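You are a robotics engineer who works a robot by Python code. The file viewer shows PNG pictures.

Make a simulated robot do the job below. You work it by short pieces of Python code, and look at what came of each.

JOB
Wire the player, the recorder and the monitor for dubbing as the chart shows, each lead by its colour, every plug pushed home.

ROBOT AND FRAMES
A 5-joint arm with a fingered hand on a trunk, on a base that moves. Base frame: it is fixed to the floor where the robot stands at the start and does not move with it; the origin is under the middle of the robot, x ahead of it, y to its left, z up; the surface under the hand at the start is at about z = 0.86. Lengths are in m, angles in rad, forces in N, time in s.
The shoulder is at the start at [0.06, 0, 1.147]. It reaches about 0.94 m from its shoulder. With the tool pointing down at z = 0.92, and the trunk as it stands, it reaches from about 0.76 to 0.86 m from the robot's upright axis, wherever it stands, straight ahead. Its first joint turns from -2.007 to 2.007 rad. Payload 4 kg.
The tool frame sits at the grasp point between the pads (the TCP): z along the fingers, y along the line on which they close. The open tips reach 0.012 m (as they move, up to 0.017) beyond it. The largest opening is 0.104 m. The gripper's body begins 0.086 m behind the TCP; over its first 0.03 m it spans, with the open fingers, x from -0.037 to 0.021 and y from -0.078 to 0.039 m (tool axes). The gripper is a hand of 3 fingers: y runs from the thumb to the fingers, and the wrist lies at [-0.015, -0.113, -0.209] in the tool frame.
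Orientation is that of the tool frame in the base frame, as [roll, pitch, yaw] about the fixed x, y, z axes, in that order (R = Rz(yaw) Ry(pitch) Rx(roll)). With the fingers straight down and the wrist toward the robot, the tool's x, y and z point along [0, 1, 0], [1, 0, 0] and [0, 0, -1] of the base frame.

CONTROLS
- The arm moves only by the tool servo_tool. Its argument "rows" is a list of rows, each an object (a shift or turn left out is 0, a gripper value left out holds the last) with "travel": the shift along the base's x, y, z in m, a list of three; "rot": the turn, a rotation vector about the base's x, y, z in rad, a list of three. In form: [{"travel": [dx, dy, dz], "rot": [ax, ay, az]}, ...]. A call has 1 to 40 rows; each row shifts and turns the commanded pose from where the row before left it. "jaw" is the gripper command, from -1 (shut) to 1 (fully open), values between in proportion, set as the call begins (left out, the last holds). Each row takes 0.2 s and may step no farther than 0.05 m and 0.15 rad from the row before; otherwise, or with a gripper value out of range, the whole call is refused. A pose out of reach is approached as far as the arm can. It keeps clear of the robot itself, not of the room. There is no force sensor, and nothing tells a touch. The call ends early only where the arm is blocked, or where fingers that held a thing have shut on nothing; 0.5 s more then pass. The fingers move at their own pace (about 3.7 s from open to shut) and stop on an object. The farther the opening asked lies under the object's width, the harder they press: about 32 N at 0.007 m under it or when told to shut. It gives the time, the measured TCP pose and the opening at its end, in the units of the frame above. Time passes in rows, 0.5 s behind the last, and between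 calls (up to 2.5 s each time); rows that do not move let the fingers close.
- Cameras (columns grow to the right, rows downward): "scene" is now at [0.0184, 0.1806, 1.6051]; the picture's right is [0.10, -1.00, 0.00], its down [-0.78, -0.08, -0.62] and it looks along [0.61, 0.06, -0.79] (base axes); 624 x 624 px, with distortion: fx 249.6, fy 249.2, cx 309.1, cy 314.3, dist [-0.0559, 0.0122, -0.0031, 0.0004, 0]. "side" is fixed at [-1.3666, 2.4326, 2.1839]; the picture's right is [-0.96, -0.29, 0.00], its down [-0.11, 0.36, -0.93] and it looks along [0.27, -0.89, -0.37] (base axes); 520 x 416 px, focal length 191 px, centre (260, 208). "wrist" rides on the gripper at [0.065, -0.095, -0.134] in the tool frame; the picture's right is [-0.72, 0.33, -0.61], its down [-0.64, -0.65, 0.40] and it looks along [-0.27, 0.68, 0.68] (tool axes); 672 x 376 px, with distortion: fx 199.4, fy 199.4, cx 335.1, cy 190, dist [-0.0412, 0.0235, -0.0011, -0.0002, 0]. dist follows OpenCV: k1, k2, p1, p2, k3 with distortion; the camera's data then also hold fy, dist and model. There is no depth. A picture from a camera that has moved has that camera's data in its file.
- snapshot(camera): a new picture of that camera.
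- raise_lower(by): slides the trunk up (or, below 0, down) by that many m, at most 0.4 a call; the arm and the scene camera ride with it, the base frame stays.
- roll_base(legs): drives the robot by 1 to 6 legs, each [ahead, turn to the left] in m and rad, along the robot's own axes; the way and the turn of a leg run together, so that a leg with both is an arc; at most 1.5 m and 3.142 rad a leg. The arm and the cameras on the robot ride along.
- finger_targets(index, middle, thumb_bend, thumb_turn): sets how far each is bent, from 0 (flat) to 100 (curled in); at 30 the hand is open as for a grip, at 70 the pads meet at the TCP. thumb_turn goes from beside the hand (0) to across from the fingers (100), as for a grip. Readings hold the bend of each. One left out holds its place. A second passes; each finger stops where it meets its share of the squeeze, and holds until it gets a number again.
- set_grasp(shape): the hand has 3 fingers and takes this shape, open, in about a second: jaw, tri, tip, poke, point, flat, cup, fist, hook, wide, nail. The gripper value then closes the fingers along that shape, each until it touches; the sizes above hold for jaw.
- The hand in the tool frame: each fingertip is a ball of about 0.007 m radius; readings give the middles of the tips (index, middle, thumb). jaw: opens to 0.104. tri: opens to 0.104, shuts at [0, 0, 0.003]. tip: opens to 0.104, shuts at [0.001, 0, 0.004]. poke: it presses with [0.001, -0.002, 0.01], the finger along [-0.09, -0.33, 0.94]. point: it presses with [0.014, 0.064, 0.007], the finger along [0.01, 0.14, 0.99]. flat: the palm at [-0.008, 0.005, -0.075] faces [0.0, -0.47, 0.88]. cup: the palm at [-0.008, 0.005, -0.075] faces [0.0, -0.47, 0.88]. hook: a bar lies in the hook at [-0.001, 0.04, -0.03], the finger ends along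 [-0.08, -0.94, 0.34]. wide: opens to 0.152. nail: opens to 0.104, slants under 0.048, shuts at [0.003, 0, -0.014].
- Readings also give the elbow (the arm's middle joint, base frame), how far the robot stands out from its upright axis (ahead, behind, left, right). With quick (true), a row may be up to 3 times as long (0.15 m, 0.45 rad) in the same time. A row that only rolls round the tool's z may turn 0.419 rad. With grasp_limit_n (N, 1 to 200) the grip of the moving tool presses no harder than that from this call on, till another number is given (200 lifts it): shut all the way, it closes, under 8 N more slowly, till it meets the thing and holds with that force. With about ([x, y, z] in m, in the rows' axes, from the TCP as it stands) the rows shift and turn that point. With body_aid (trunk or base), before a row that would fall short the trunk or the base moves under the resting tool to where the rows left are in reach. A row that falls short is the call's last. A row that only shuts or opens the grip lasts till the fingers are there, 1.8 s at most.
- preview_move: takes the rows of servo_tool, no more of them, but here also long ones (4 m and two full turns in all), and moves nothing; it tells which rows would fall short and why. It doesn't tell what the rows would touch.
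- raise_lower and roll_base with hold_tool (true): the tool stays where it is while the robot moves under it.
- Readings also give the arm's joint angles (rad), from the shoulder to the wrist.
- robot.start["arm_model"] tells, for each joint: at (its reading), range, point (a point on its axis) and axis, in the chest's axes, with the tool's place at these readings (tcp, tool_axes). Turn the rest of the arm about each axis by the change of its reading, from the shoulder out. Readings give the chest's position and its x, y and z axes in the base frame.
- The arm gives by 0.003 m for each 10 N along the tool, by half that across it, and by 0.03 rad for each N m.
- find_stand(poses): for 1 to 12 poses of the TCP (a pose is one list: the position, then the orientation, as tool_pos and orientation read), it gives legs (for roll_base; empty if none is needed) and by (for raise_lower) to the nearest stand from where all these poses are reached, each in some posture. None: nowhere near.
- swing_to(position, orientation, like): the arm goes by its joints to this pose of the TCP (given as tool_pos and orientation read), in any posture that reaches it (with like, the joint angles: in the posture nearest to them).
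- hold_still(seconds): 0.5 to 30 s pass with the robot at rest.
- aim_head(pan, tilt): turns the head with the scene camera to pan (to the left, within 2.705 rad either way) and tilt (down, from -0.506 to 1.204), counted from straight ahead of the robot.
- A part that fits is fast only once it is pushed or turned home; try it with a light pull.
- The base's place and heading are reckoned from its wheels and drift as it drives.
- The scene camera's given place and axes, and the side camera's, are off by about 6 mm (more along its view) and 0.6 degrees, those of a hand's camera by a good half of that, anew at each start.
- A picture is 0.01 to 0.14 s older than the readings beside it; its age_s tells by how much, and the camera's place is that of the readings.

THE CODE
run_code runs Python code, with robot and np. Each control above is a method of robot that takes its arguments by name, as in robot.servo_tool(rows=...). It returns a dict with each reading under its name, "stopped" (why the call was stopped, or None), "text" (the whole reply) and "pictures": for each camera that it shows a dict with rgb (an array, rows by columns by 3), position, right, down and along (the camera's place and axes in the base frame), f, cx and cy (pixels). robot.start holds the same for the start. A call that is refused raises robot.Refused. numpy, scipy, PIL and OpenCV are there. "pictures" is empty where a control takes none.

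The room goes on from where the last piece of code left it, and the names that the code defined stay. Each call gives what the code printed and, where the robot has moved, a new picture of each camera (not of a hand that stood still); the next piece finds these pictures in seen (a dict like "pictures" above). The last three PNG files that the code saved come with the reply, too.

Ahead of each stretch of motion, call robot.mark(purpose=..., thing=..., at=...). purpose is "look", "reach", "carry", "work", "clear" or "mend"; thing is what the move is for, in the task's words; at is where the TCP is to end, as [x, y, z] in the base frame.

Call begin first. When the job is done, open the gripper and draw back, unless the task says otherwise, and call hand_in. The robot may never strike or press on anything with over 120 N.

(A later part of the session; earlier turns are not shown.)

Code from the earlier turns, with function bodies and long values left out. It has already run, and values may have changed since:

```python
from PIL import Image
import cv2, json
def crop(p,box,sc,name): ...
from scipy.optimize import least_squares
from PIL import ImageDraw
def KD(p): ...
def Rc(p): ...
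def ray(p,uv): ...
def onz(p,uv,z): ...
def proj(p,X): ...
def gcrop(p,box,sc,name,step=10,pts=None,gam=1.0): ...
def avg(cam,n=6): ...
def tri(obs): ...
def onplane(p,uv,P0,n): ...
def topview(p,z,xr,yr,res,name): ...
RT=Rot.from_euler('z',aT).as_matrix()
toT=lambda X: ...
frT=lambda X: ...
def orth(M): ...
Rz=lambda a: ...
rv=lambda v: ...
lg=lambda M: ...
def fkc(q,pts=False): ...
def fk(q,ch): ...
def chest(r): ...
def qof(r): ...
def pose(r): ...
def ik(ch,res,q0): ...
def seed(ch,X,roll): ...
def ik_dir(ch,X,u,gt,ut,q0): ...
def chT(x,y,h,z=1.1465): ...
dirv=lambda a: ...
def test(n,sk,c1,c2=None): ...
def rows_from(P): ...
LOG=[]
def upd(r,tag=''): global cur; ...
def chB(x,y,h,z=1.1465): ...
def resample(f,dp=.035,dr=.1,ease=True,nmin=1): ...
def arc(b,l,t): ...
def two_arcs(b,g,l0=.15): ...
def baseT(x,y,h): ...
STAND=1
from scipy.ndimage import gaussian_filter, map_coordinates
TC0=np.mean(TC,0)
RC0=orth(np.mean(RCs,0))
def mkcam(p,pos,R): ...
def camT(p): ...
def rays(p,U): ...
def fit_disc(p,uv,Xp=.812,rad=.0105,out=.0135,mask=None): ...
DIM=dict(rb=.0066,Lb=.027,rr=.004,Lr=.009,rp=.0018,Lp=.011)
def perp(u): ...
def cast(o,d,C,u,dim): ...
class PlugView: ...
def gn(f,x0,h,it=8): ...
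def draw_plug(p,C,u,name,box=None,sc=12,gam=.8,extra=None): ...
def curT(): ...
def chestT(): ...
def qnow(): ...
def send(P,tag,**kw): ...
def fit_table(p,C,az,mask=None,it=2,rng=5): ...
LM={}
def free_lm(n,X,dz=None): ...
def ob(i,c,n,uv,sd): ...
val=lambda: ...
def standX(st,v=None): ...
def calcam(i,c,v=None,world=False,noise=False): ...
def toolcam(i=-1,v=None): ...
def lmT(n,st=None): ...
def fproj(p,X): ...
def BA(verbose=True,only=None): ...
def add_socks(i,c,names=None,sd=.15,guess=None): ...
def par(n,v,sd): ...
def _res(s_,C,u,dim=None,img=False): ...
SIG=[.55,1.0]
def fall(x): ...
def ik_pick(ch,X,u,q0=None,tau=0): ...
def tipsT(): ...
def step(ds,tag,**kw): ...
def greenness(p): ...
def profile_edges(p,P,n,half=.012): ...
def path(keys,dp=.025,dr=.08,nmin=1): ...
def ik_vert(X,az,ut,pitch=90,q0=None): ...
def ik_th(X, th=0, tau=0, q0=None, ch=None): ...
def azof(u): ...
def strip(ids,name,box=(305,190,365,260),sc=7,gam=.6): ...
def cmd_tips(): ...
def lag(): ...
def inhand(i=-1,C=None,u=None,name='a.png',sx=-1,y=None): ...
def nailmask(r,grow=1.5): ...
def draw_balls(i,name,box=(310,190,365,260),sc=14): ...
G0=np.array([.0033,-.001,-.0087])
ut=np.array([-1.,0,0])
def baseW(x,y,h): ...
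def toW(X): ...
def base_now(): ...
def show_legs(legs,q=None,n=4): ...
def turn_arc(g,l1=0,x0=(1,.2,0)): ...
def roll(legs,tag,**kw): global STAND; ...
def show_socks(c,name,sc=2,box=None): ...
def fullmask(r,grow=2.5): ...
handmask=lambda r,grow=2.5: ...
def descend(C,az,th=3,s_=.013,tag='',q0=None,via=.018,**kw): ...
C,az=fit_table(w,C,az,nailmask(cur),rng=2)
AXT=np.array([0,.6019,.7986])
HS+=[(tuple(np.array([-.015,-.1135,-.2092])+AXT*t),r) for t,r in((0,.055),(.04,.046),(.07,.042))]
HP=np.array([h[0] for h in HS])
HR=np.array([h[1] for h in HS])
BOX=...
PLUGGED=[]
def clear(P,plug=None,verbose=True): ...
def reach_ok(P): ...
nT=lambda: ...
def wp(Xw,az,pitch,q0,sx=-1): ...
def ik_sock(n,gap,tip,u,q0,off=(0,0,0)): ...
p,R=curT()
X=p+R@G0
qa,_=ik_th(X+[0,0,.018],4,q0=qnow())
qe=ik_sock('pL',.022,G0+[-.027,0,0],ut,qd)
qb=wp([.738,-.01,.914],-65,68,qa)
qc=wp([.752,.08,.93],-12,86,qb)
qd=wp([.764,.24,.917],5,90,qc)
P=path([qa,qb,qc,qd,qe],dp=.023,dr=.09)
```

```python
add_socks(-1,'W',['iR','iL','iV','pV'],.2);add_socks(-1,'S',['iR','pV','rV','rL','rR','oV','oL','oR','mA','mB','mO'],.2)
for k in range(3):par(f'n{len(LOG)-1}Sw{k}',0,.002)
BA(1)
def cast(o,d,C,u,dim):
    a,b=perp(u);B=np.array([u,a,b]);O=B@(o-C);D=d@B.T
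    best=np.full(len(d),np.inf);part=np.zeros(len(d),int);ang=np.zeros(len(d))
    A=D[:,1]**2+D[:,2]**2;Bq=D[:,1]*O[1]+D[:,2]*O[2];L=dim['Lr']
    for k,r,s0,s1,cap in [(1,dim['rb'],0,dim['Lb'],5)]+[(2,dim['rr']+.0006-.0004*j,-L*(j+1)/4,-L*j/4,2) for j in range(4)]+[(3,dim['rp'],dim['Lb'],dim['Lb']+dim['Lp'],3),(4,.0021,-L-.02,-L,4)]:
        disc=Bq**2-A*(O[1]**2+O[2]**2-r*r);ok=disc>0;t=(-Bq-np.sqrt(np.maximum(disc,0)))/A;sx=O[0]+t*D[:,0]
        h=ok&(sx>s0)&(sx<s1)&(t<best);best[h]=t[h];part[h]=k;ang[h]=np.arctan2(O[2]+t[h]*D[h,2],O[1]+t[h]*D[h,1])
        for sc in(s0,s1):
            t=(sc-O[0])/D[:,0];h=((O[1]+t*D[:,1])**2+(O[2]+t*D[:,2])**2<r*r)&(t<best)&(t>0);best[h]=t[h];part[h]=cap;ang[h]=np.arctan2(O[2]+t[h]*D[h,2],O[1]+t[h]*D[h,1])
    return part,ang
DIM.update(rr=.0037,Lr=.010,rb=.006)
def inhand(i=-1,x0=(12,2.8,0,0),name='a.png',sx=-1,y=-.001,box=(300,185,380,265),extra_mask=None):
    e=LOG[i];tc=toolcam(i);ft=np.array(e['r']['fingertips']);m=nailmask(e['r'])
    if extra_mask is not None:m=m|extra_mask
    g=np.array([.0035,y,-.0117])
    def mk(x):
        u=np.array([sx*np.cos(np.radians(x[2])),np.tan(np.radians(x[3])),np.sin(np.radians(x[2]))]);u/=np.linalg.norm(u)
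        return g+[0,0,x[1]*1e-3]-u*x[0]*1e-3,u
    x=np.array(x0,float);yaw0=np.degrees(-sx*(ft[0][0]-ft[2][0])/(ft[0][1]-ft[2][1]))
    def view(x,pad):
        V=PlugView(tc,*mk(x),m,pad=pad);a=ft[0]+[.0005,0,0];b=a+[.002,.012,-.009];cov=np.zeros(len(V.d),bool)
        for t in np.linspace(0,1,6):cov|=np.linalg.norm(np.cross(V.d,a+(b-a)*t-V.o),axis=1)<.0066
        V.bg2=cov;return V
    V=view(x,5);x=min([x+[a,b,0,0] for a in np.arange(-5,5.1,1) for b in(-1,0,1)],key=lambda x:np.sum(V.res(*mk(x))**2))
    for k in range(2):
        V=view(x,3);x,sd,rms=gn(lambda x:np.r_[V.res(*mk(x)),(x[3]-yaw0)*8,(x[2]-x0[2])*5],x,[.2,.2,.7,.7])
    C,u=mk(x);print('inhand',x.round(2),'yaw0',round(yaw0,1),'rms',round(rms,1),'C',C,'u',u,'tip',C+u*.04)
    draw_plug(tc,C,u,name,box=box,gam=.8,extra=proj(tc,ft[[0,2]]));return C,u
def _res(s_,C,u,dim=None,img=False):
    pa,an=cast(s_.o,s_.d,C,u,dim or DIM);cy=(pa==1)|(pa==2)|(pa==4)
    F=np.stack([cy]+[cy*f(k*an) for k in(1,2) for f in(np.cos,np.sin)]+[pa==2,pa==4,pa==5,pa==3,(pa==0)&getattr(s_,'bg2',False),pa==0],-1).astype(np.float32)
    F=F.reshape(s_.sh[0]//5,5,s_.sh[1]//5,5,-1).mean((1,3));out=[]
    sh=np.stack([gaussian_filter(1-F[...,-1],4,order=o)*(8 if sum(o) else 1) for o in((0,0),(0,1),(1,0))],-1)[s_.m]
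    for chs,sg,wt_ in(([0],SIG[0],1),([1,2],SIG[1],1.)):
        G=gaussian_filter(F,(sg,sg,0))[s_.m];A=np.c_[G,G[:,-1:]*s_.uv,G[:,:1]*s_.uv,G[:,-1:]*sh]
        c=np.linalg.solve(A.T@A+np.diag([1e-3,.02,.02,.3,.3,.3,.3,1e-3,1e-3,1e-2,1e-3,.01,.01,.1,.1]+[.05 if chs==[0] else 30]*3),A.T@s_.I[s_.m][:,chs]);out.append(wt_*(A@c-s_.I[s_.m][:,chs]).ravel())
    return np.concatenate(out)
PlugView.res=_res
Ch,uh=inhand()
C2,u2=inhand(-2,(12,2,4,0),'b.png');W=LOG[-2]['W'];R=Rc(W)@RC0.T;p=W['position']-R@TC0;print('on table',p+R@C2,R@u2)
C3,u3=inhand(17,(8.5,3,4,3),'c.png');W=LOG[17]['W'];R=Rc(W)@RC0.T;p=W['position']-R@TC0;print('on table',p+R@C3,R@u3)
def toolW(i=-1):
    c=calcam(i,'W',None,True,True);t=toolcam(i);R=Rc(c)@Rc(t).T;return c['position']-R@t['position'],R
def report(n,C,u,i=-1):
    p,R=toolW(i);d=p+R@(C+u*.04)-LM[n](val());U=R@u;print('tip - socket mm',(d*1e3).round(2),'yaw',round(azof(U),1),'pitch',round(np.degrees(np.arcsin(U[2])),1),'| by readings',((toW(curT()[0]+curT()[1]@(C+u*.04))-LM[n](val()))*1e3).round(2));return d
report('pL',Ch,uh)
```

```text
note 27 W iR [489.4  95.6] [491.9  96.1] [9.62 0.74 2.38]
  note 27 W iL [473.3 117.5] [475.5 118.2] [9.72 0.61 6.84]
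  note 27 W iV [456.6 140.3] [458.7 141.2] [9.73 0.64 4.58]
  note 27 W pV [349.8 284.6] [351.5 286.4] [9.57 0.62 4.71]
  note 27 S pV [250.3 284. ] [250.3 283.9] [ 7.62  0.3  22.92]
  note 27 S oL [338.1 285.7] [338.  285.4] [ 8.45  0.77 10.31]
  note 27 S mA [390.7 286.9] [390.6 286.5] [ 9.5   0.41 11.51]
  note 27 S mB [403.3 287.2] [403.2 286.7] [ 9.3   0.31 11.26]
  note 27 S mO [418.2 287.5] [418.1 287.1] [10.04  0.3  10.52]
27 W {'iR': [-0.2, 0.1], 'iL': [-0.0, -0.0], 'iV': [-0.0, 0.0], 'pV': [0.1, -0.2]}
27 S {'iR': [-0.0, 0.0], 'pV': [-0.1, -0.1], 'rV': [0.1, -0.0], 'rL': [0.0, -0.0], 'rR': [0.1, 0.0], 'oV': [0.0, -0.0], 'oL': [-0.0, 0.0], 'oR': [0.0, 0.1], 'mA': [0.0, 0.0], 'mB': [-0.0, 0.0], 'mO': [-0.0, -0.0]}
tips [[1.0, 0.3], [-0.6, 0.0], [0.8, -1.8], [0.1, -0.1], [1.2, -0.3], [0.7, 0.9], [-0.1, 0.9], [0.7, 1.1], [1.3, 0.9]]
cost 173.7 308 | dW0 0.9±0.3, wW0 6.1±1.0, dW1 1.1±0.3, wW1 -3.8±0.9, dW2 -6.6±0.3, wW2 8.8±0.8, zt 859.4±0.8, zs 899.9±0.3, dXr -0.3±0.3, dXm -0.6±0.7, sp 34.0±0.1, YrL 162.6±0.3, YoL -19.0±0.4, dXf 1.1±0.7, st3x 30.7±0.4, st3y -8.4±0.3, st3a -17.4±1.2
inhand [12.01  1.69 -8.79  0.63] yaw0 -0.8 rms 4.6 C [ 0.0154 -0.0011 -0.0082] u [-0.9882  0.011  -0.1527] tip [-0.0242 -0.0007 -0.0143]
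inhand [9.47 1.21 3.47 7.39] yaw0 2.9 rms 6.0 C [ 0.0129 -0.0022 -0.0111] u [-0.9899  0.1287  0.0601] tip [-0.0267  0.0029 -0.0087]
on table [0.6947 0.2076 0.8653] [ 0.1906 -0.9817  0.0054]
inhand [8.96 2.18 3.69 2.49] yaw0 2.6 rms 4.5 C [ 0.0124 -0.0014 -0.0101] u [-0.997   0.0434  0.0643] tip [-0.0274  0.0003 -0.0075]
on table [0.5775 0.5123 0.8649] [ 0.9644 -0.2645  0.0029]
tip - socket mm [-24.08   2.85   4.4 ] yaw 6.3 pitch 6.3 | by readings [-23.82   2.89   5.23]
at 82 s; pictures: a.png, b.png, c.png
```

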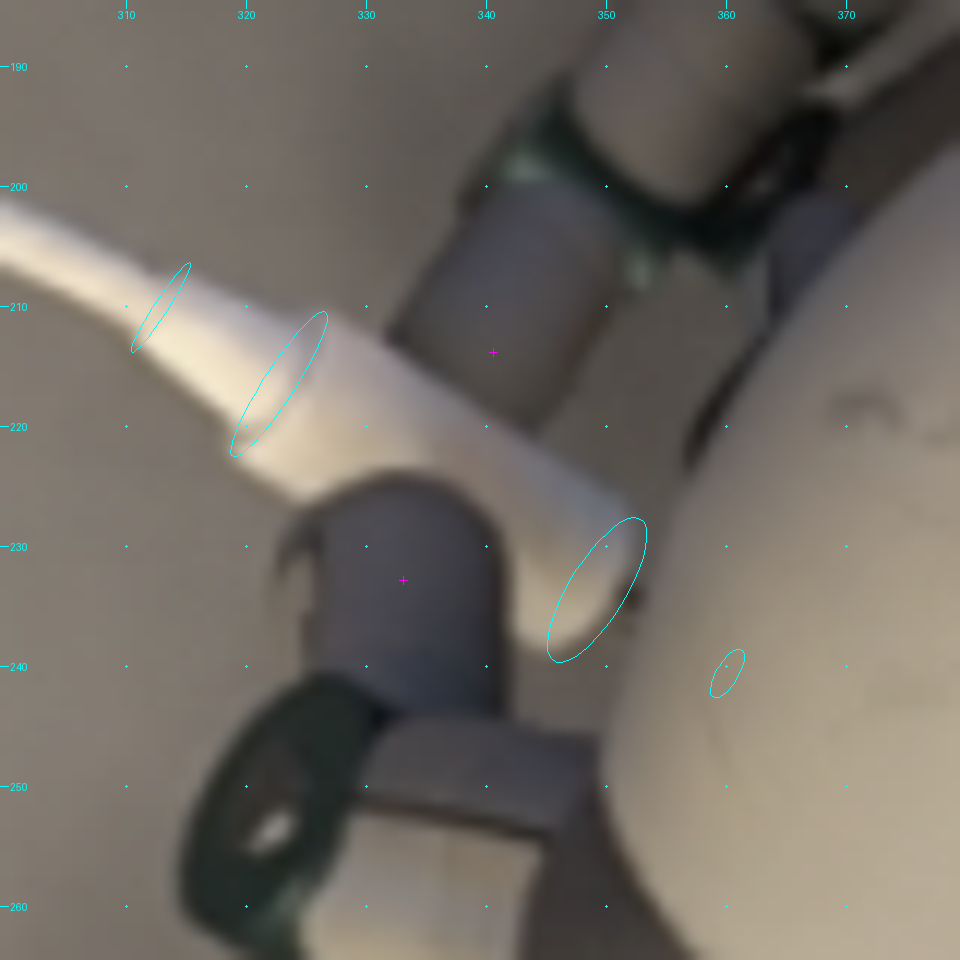

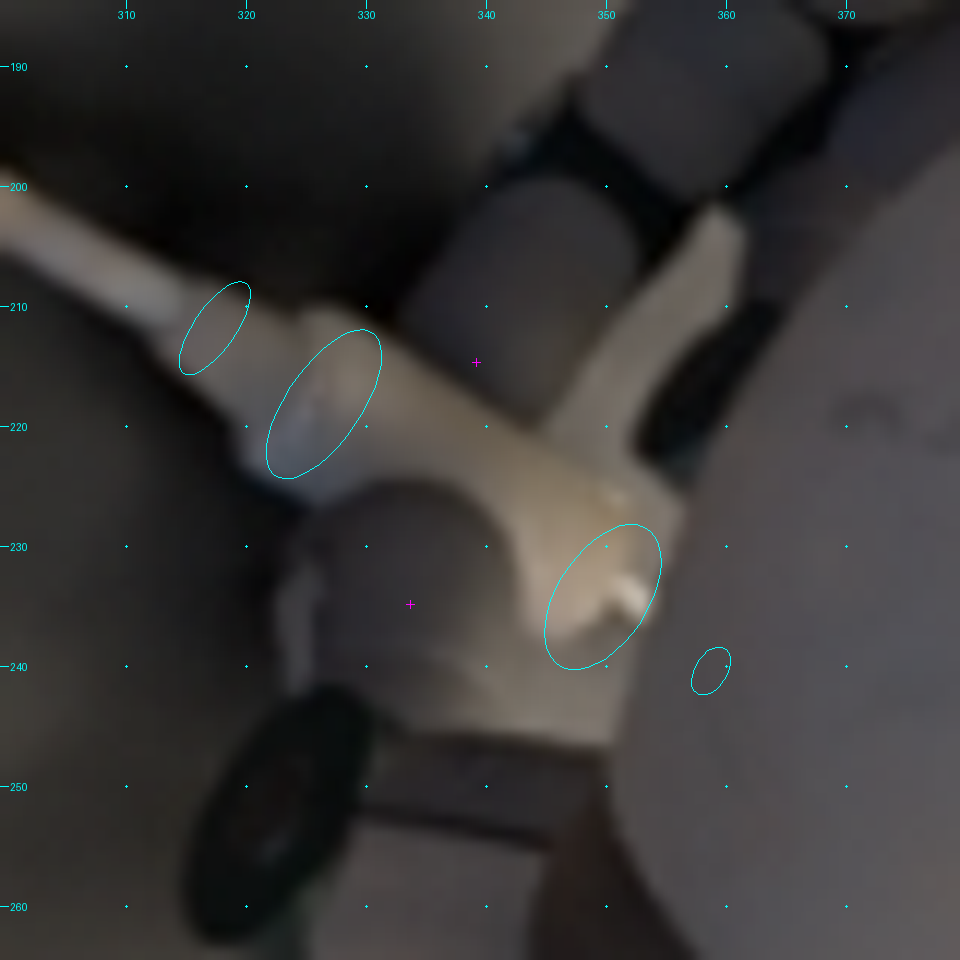

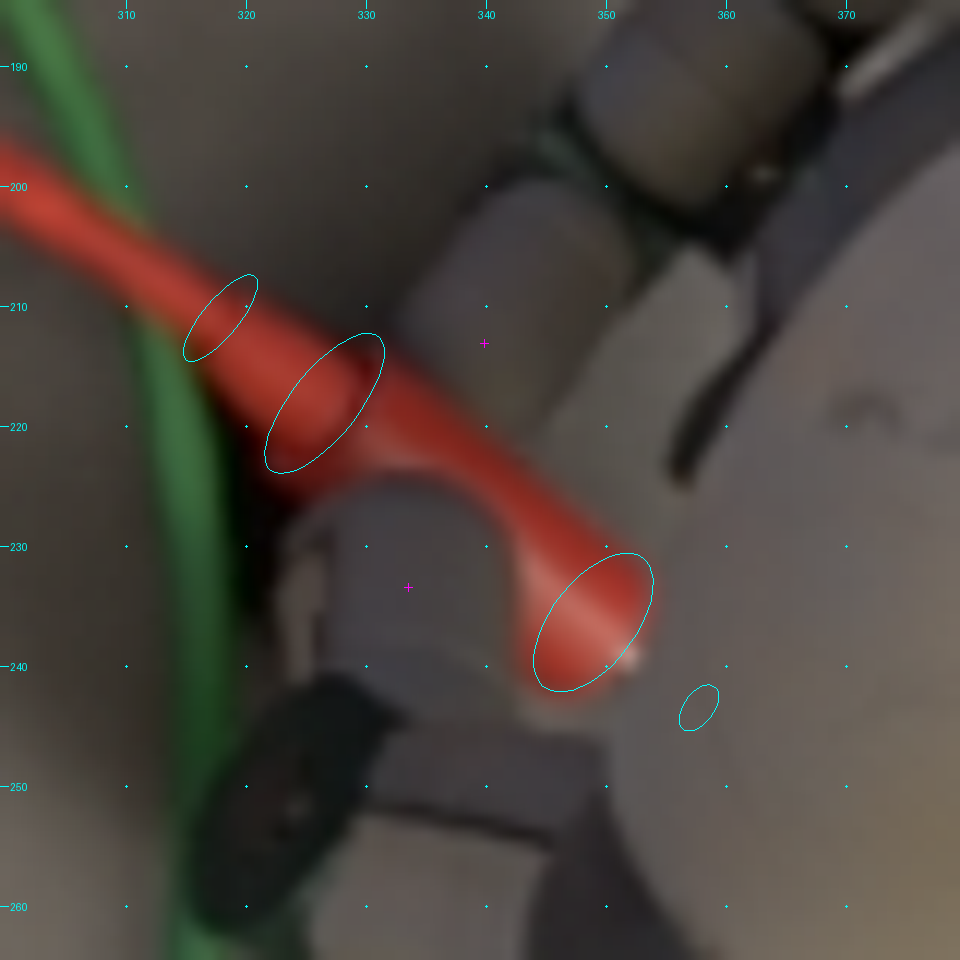

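```python
def axial(i,C,u,name=None,sc=18,gam=.8):
    # picture straightened along the plug's axis; 1 unit = 1 px of the camera
    tc=toolcam(i);a=proj(tc,C);b=proj(tc,C+u*.028);d=(b-a)/np.linalg.norm(b-a);n=np.array([-d[1],d[0]])
    t=np.arange(-20,52,1/sc);l=np.arange(-11,11,1/sc);T,L=np.meshgrid(t,l);U=a+T[...,None]*d+L[...,None]*n
    im=cv2.remap(tc['rgb'],U[...,0].astype(np.float32),U[...,1].astype(np.float32),cv2.INTER_LANCZOS4).astype(float)
    im=(255*np.clip(im/np.percentile(im,99.8),0,1)**gam).astype(np.uint8);I=Image.fromarray(im);dr=ImageDraw.Draw(I)
    for k in range(-20,52):
        x=(k+20)*sc;dr.line([x,0,x,10 if k%5==0 else 4],fill=(0,255,255))
        if k%5==0:dr.text((x-5,11),str(k),fill=(0,255,255));[dr.ellipse([x-1,(11+y)*sc-1,x+1,(11+y)*sc+1],fill=(0,255,255)) for y in(-7,0,7)]
    print(i,'model length px',np.linalg.norm(b-a).round(2),'a',a,'d',d);return I
def stack(ims,name):
    o=Image.new('RGB',(ims[0].width,sum(i.height for i in ims)));y=0
    for i in ims:o.paste(i,(0,y));y+=i.height
    o.save(name)
LOG[-1]['W']['rgb']=avg('wrist',12)['rgb']
C2b=C2-u2*.003
def poseT(i):
    W=LOG[i]['W'];R=Rc(W)@RC0.T;return toT(W['position']-R@TC0),RT.T@R
p,R=poseT(25);C25,u25=(C-p)@R,dirv(az)@R
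stack([axial(25,C25,u25),axial(26,C2b,u2),axial(27,Ch,uh,gam=1.3)],'a.png')
stack([axial(17,C3,u3),axial(18,C3,u3),axial(19,C3,u3)],'b.png')
```

```text
25 model length px 27.09 a [322.2754 218.8469] d [0.8906 0.4548]
26 model length px 28.64 a [323.7561 216.261 ] d [0.8226 0.5687]
27 model length px 31.54 a [322.7385 216.4708] d [0.8395 0.5433]
17 model length px 28.88 a [326.5001 218.0463] d [0.7752 0.6317]
18 model length px 28.88 a [326.5001 218.0463] d [0.7752 0.6317]
19 model length px 28.88 a [326.5001 218.0463] d [0.7752 0.6317]
at 82 s; pictures: a.png, b.png
```

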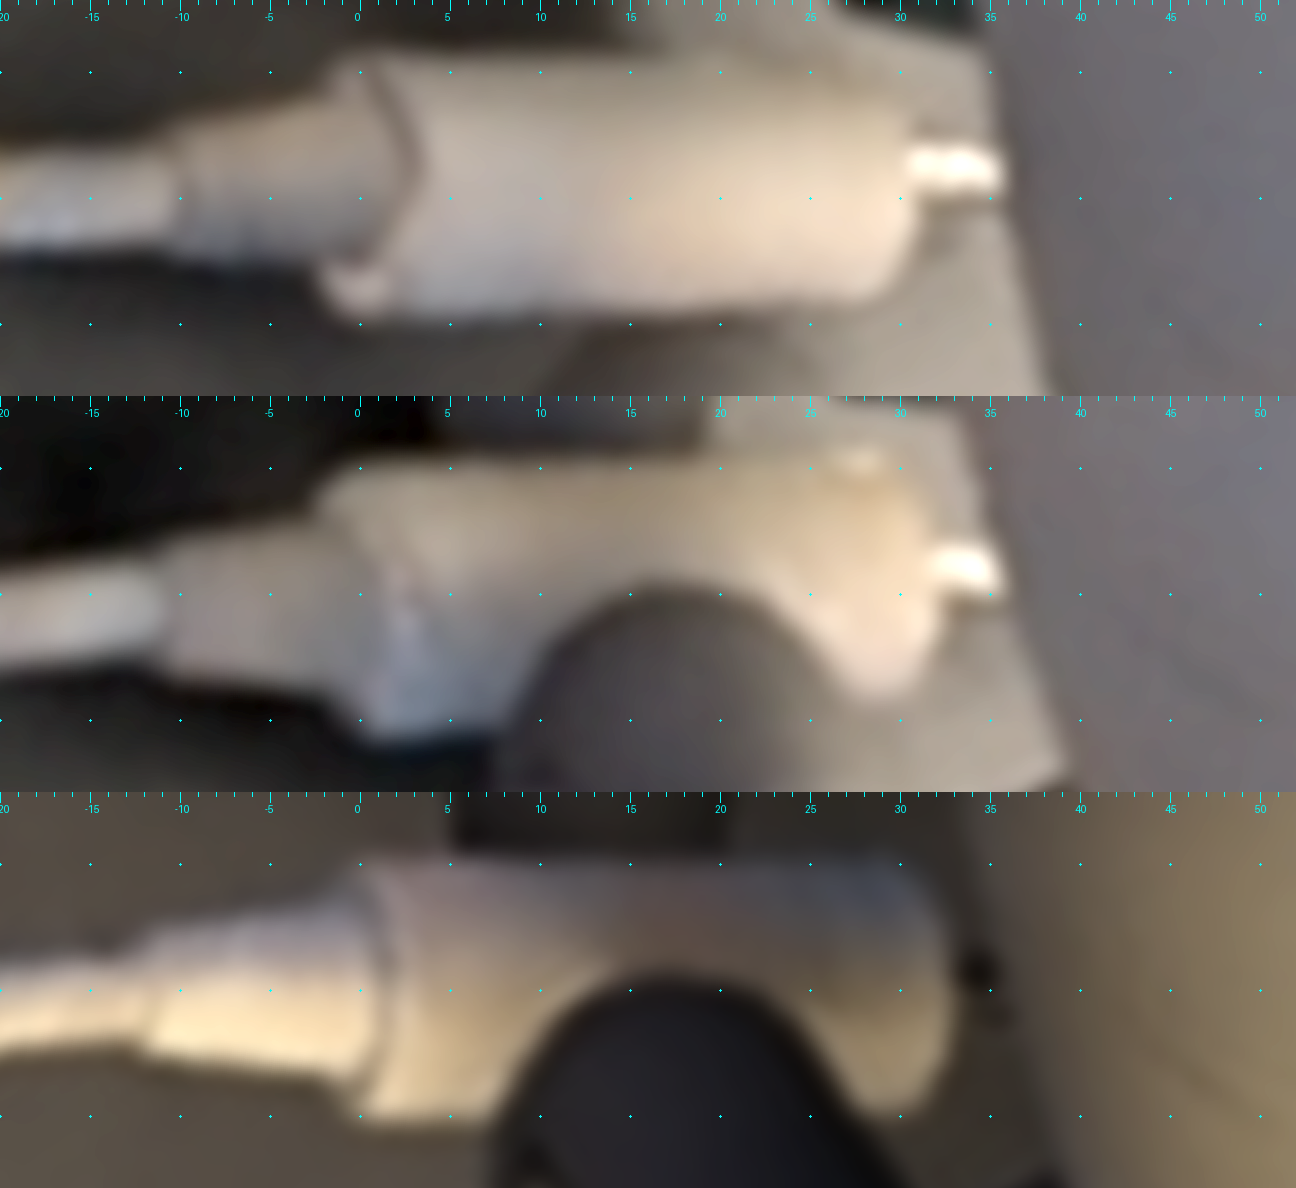

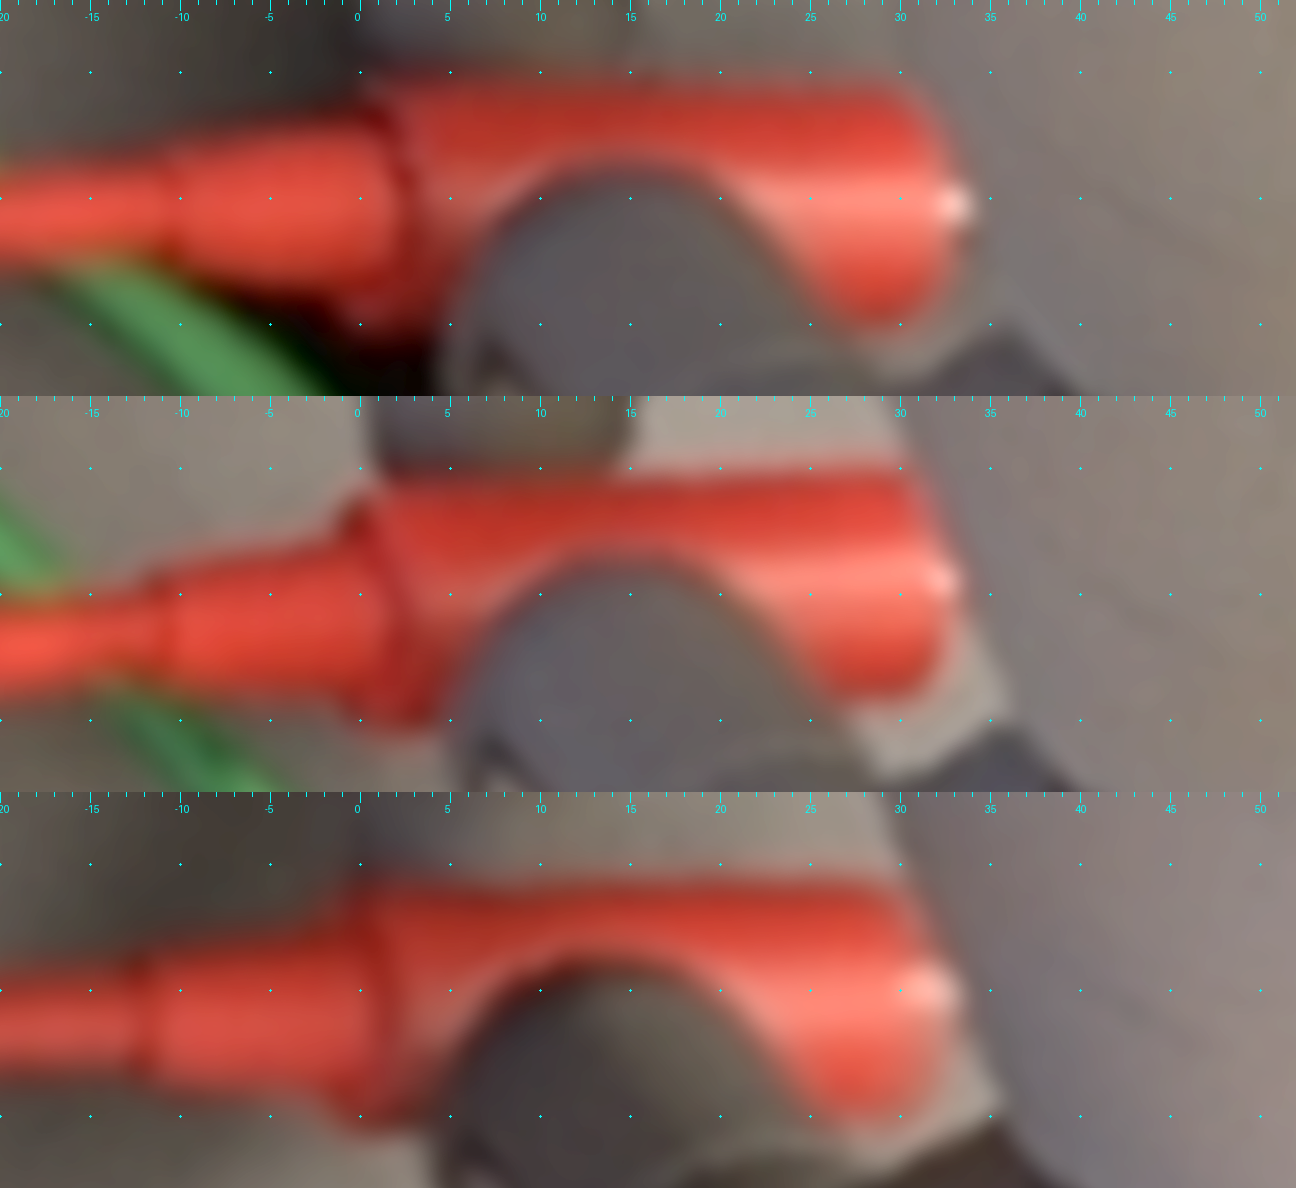

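```python
def overlay_hand(i,name,sc=12,half=42):
    c=calcam(i,'S',noise=True);p,R=poseT(i);m=proj(c,p+R@[0,-.02,-.06]).astype(int);box=(int(m[0]-half),int(m[1]-half),int(m[0]+half),int(m[1]+half))
    gcrop(c,box,sc,name,10,gam=.55,pts=proj(c,p+np.array(LOG[i]['r']['fingertips'])@R.T));im=Image.open(name);d=ImageDraw.Draw(im)
    for x,col in((-.028,(255,255,0)),(.023,(0,255,0))):
        q=(proj(c,p+np.array([[x,.036,-.068],[x,.02,-.055],[x,-.055,-.108],[x,-.035,-.129],[x,.036,-.068]])@R.T)-box[:2]+.5)*sc;d.line([tuple(t) for t in q],fill=col)
    im.save(name);print('view dir in tool',R.T@ray(c,m))
overlay_hand(19,'a.png');overlay_hand(20,'b.png');overlay_hand(12,'c.png')
```

```text
view dir in tool [0.1695 0.8351 0.5233]
view dir in tool [0.1731 0.862  0.4764]
view dir in tool [0.092  0.4076 0.9085]
at 82 s; pictures: a.png, b.png, c.png
```

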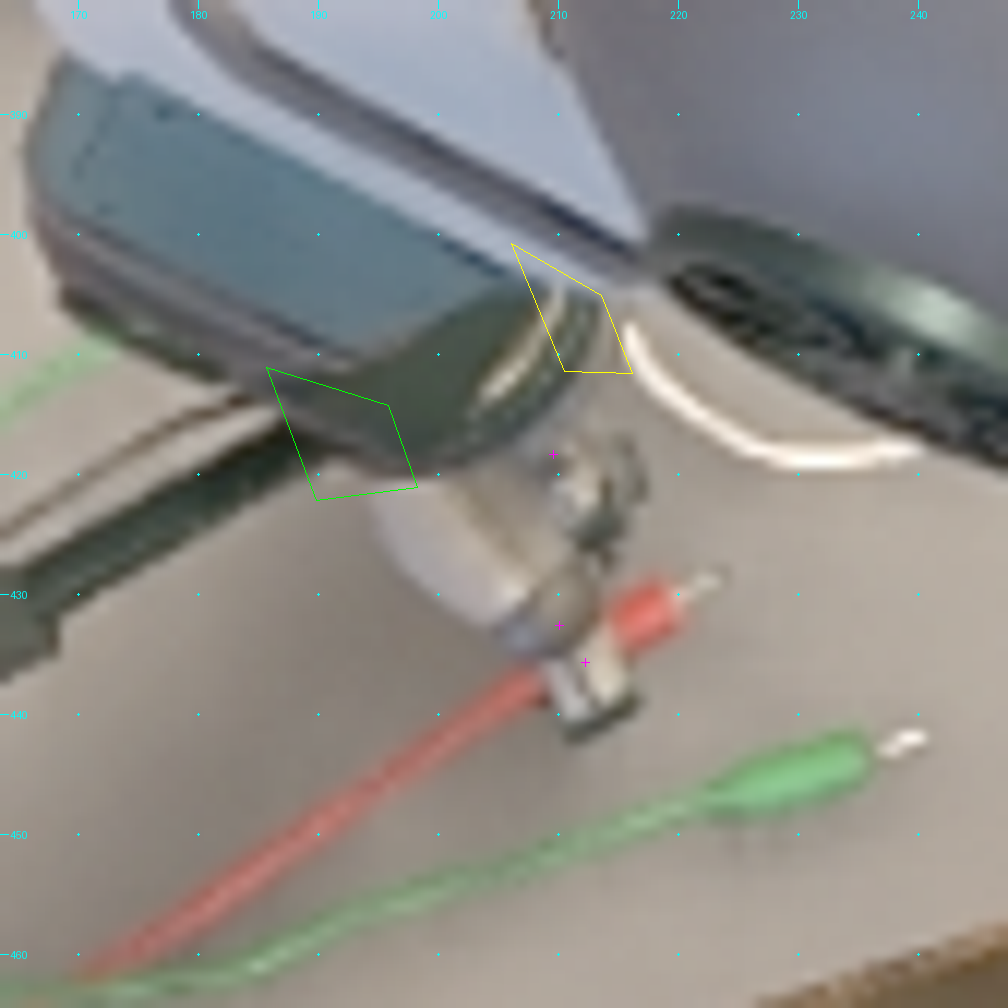

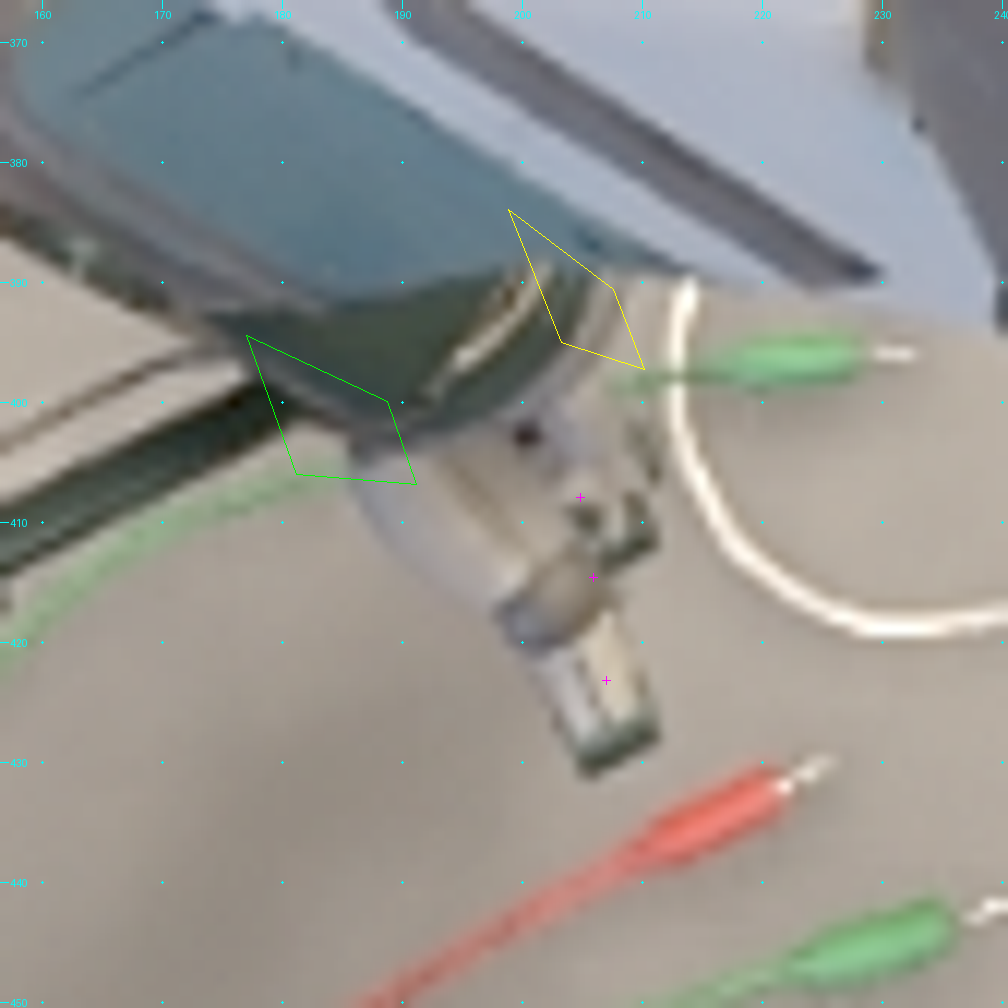

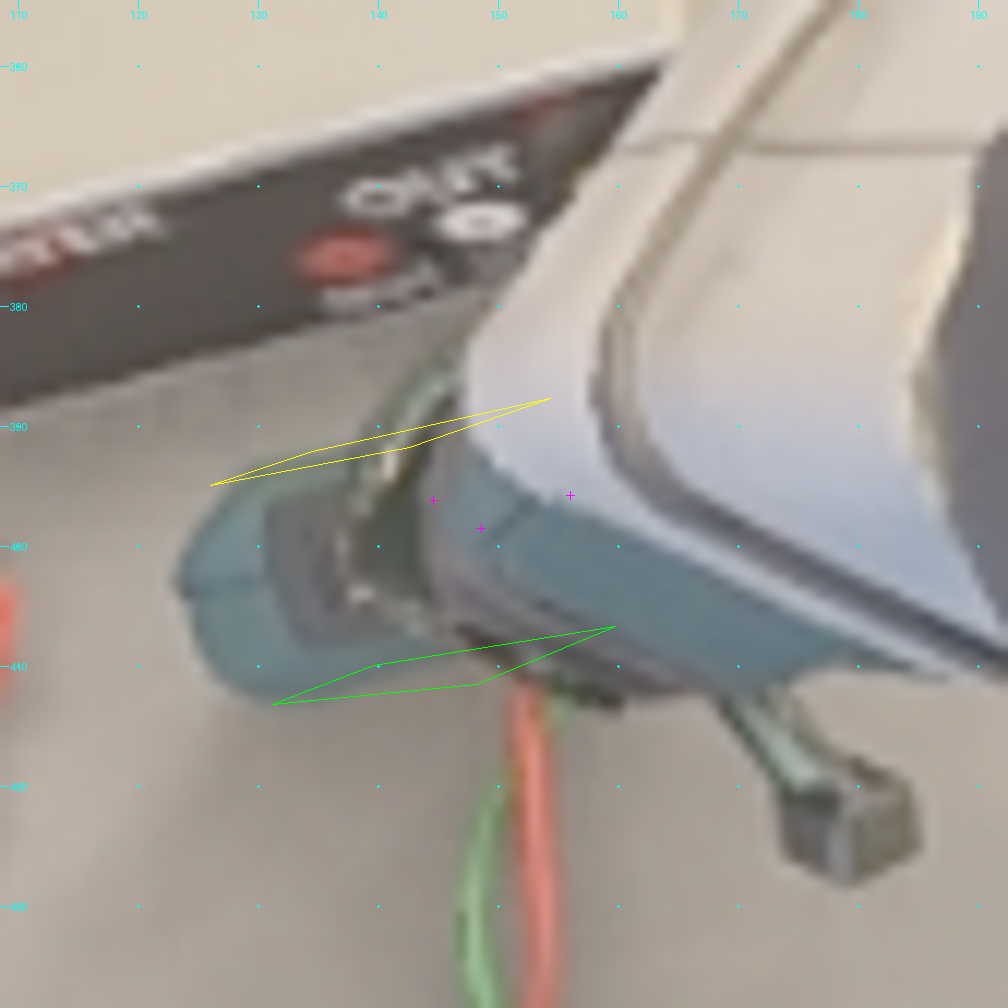

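```python
HS=[((.004,.009,-.013),.007),((.005,.021,-.022),.009),((.007,.032,-.038),.01),((.011,.029,-.064),.011),((-.009,.002,-.036),.009),((-.01,.022,-.028),.0095),((-.009,.028,-.062),.011),((.003,-.013,-.015),.008),((.003,-.035,-.025),.011),((0,-.039,-.05),.012),((.068,-.1,-.142),.025)]
HS+=[((x,y,z),.008) for x in(-.02,.015) for y,z in((.024,-.073),(.012,-.07),(-.005,-.083),(-.03,-.1))]
HS+=[(tuple(np.array([-.015,-.1135,-.2092])+AXT*t),r) for t,r in((0,.05),(.04,.04),(.075,.035),(.095,.028))]
HP=np.array([h[0] for h in HS]);HR=np.array([h[1] for h in HS])
def uvec(th,yaw=0,sx=-1):
    u=np.array([sx*np.cos(np.radians(th)),np.tan(np.radians(yaw)),np.sin(np.radians(th))]);return u/np.linalg.norm(u)
def with_len(C,u,px,i=-1,s_=None):
    # turn the plug about the pinch, in the plane of sight, till the body shows px long
    tc=toolcam(i);s_=(.0035-C[0])/u[0] if s_ is None else s_;G=C+u*s_;n=np.cross(u,G-tc['position']);n/=np.linalg.norm(n)
    def f(a):
        v=rv(n*a[0])@u;return [np.linalg.norm(proj(tc,G-v*s_)-proj(tc,G+v*(.028-s_)))-px]
    v=rv(n*least_squares(f,[0]).x[0])@u;print('theta',np.degrees(np.arcsin(v[2])).round(1),'yaw',np.degrees(np.arcsin(v[1])).round(1));return G-v*s_,v
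Ch,uh=with_len(Ch,uh,30.9);d=report('pL',Ch,uh)
def bias(i=-1):
    # true minus read place of the pinch, in the stand's frame
    p,R=toolW(i);p2,R2=poseT(i);return lmT(p+R@G0)-(p2+R2@G0)
q1=ik_sock('pL',.003,Ch+uh*.04,uvec(9,1),qnow(),-bias());P=path([q1],dp=.008,dr=.04);print(np.degrees(q1),bias()*1e3)
robot.mark(purpose='work',thing='white lead plug into player OUT L',at=frT(P[-1][0]+nT()*.015).tolist())
if clear(P)>.003 and reach_ok(P):
    e=send(P,'w1 near');print(lag())
    add_socks(-1,'W',['iR','iL','iV','pV'],.2);BA(1)
    Ch,uh=inhand(-1,(12,1.7,-6.5,2));stack([axial(-1,Ch,uh,gam=1.2),axial(-2,Ch,uh,gam=1.2)],'b.png');report('pL',Ch,uh);show_socks('W','c.png')
```

```text
theta -5.7 yaw 2.8
tip - socket mm [-23.93   2.81   2.58] yaw 6.2 pitch 2.5 | by readings [-23.67   2.84   3.42]
[ 53.8808  53.3023  76.1524  42.0822 -71.279 ] [-0.2601 -0.0445 -0.8186]
clear {'player': (8, 5, 12), 'table': (24, 5, 1)}
w1 near t 83.6 stop None tcp [0.6125, 0.5752, 0.886] w 0.0058 tips [[0.0034, 0.0092, -0.0136], [-0.009, -0.0021, -0.0585], [0.0037, -0.0124, -0.0149]] bend [75.0, 100.0, 50.0, 100.0] q [ 53.8  53.7  75.5  42.3 -70.7] base [0.1475, 0.1374, 1.667] chz 1.1472
  n 5 T [0.7576 0.365  0.8856] err mm [ 1.92 -0.45 -1.51] deg [ 0.21  0.1  -0.38]
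[ 1.98 -0.97 -0.93]
28 W {'iR': [0.4, -0.2], 'iL': [-0.0, 0.1], 'iV': [-0.0, -0.0], 'pV': [-0.2, -0.1]}
tips [[1.0, 0.3], [-0.6, 0.0], [0.8, -1.7], [0.1, -0.0], [1.2, -0.2], [0.7, 0.9], [-0.1, 1.0], [0.7, 1.1], [1.3, 1.0]]
cost 189.0 316 | dW0 0.9±0.3, wW0 5.8±1.0, dW1 1.0±0.3, wW1 -3.3±0.9, dW2 -6.5±0.3, wW2 9.1±0.8, zt 859.4±0.8, zs 899.9±0.3, dXr -0.4±0.3, dXm -0.8±0.7, sp 34.0±0.0, YrL 162.7±0.3, YoL -18.9±0.4, dXf 1.1±0.7, st3x 30.3±0.3, st3y -8.1±0.3, st3a -17.2±1.1
inhand [12.31  1.42 -8.72  0.26] yaw0 -0.8 rms 4.7 C [ 0.0157 -0.0011 -0.0084] u [-0.9884  0.0045 -0.1516] tip [-0.0239 -0.0009 -0.0145]
-1 model length px 31.63 a [322.6285 216.144 ] d [0.8363 0.5483]
-2 model length px 31.63 a [322.6285 216.144 ] d [0.8363 0.5483]
tip - socket mm [-2.37  0.    1.53] yaw 9.1 pitch 15.0 | by readings [-1.9  -0.52  1.3 ]
W {'pR': [383.6, 212.2], 'pL': [360.8, 240.9], 'pV': [336.0, 271.7], 'iR': [478.6, 91.3], 'iL': [463.6, 110.4], 'iV': [447.6, 130.9]}
at 84 s; pictures: scene, wrist, side, a.png, b.png, c.png
```

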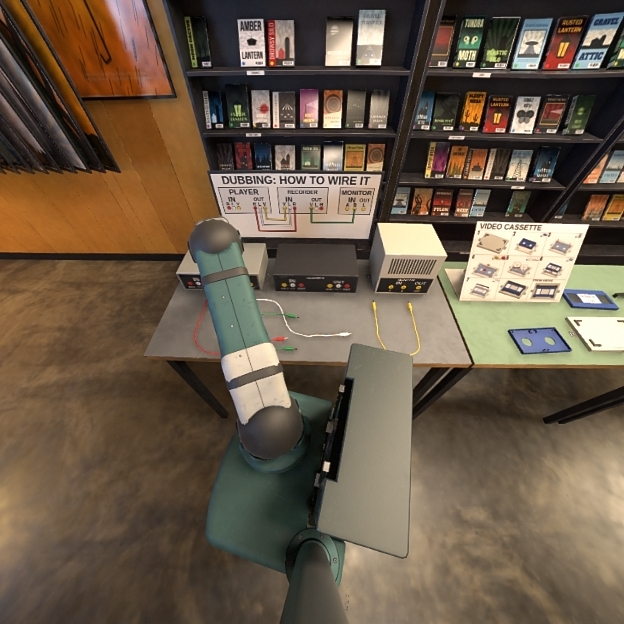

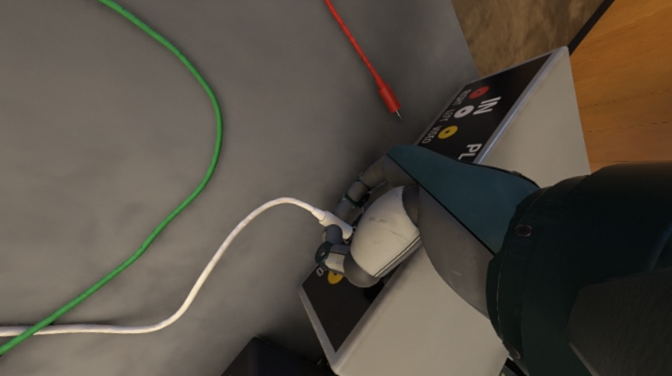

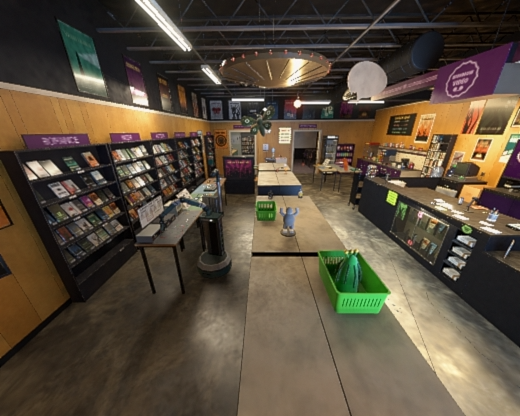

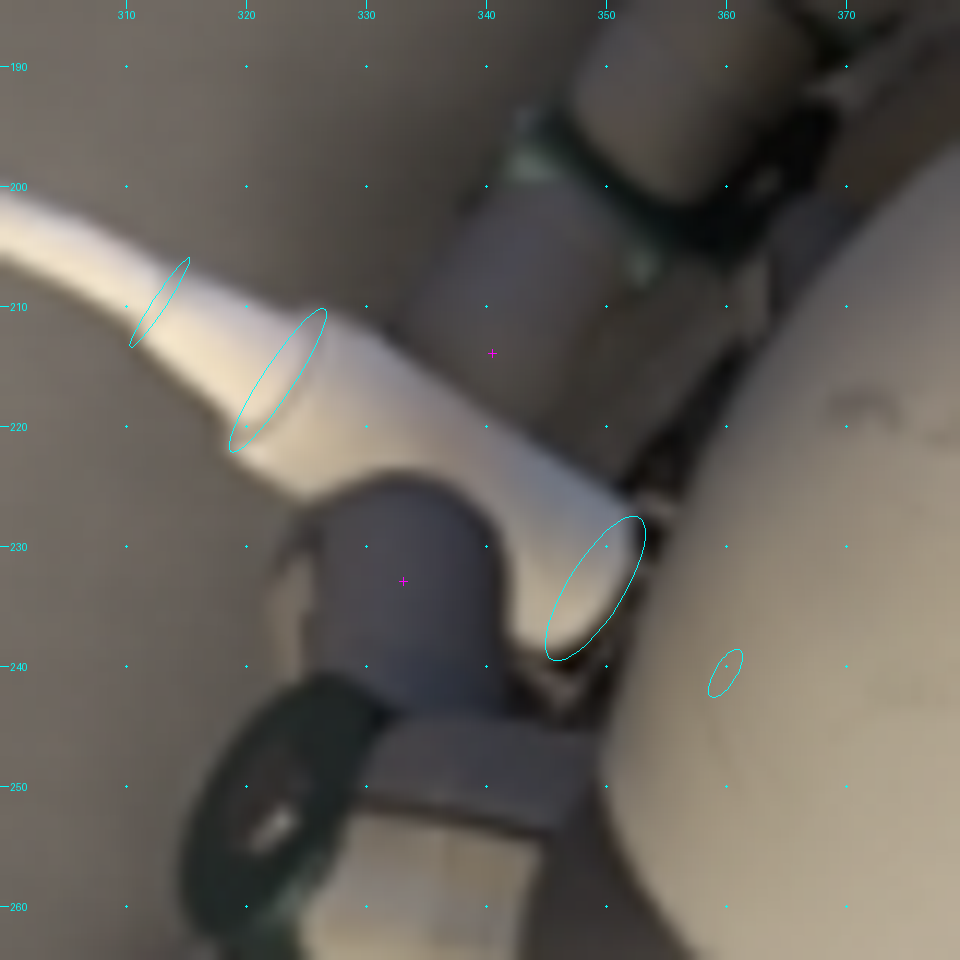

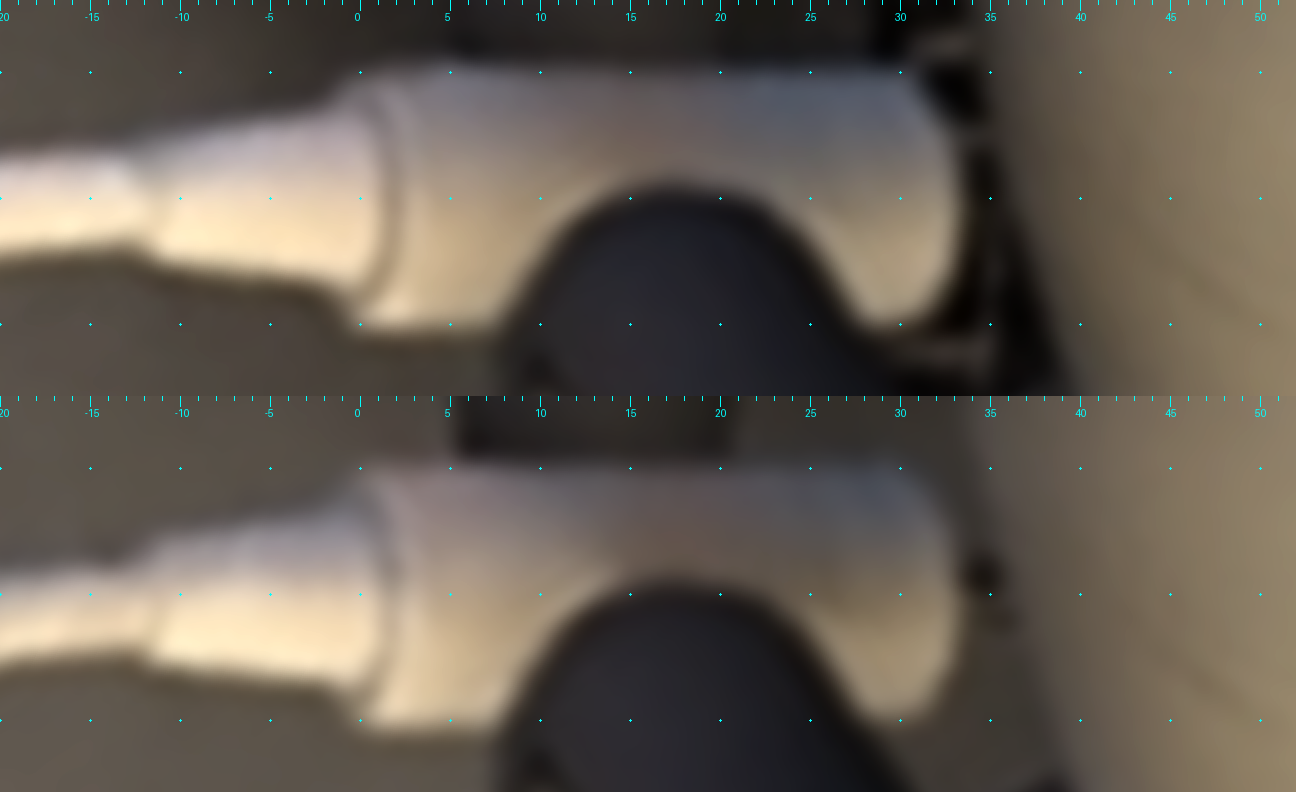

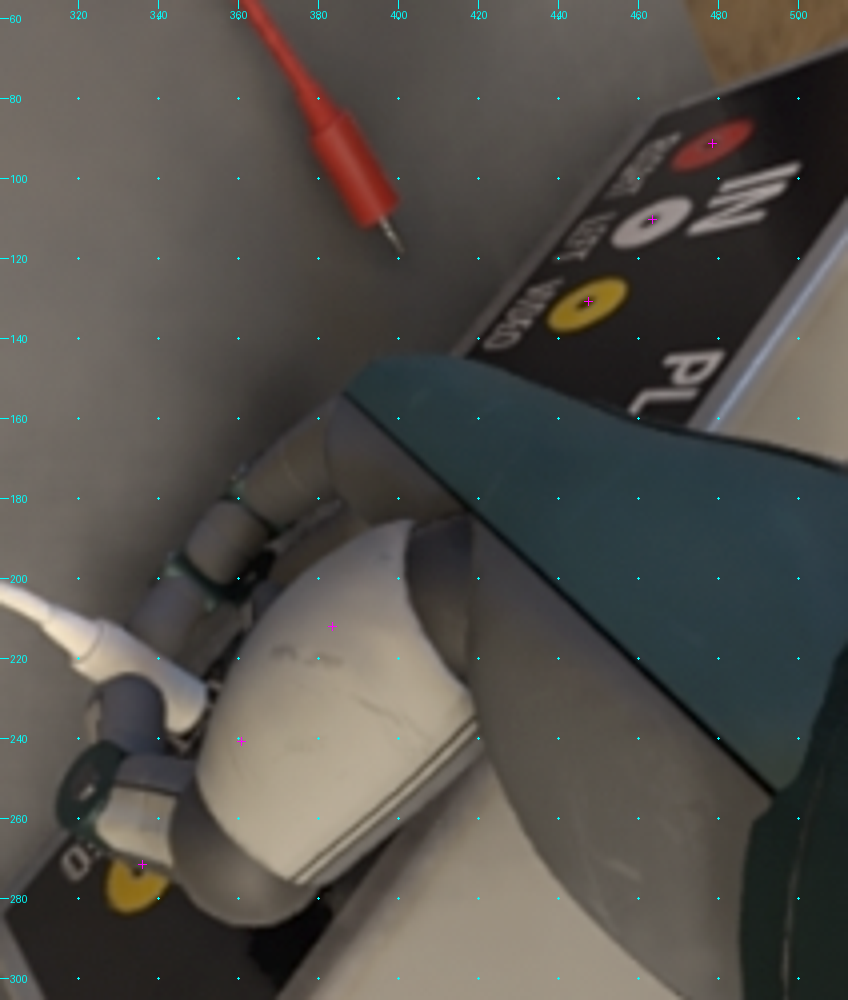

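```python
Ch,uh=with_len(Ch,uh,31.0);d=report('pL',Ch,uh)
def wstep(ds,tag,**kw): return step([standX(STAND)[0].T@np.array(d,float) for d in ds],tag,**kw)
def quickBA():
    i=len(LOG)-1;BA(False,only=lambda k:k.startswith(f'n{i}W') or k.startswith(f'n{i}S'))
e=wstep([[1.5,0,0],[1.5,0,0],[1.5,0,0]],'w1 start');print(lag())
add_socks(-1,'W',['iR','iL','iV','pV'],.2);quickBA()
report('pL',Ch,uh)
C2,u2=inhand(-1,(12,1.7,-6.5,2));stack([axial(-1,Ch,uh,gam=1.2),axial(-2,Ch,uh,gam=1.2)],'b.png');report('pL',C2,u2)
```

```text
theta -5.7 yaw 2.4
tip - socket mm [-1.97  0.08 -0.22] yaw 9.1 pitch 11.3 | by readings [-1.5  -0.44 -0.45]
w1 start t 84.5 stop None tcp [0.6154, 0.577, 0.8856] w 0.006 tips [[0.0041, 0.0083, -0.0145], [-0.009, -0.0021, -0.0585], [0.0037, -0.0124, -0.0149]] bend [75.0, 100.0, 50.0, 100.0] q [ 54.   54.3  74.3  42.9 -70.8] base [0.1475, 0.1374, 1.667] chz 1.1472
  T [0.7599 0.3653 0.8874] moved mm [2.32 0.33 1.86] deg [-0.1  -0.05  0.16]
[-0.61 -0.65  1.18]
tip - socket mm [ 1.64 -0.03  1.34] yaw 9.2 pitch 11.3 | by readings [ 0.79 -0.06  1.42]
inhand [12.79  1.32 -6.53  0.95] yaw0 1.1 rms 4.4 C [ 0.0162 -0.0012 -0.0089] u [-0.9934  0.0166 -0.1136] tip [-0.0235 -0.0005 -0.0135]
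-1 model length px 31.0 a [322.7976 216.2551] d [0.8363 0.5483]
-2 model length px 31.0 a [322.7976 216.2551] d [0.8363 0.5483]
tip - socket mm [ 1.06 -0.41  2.02] yaw 8.5 pitch 12.8 | by readings [ 0.21 -0.45  2.11]
at 84 s; pictures: scene, wrist, side, a.png, b.png
```

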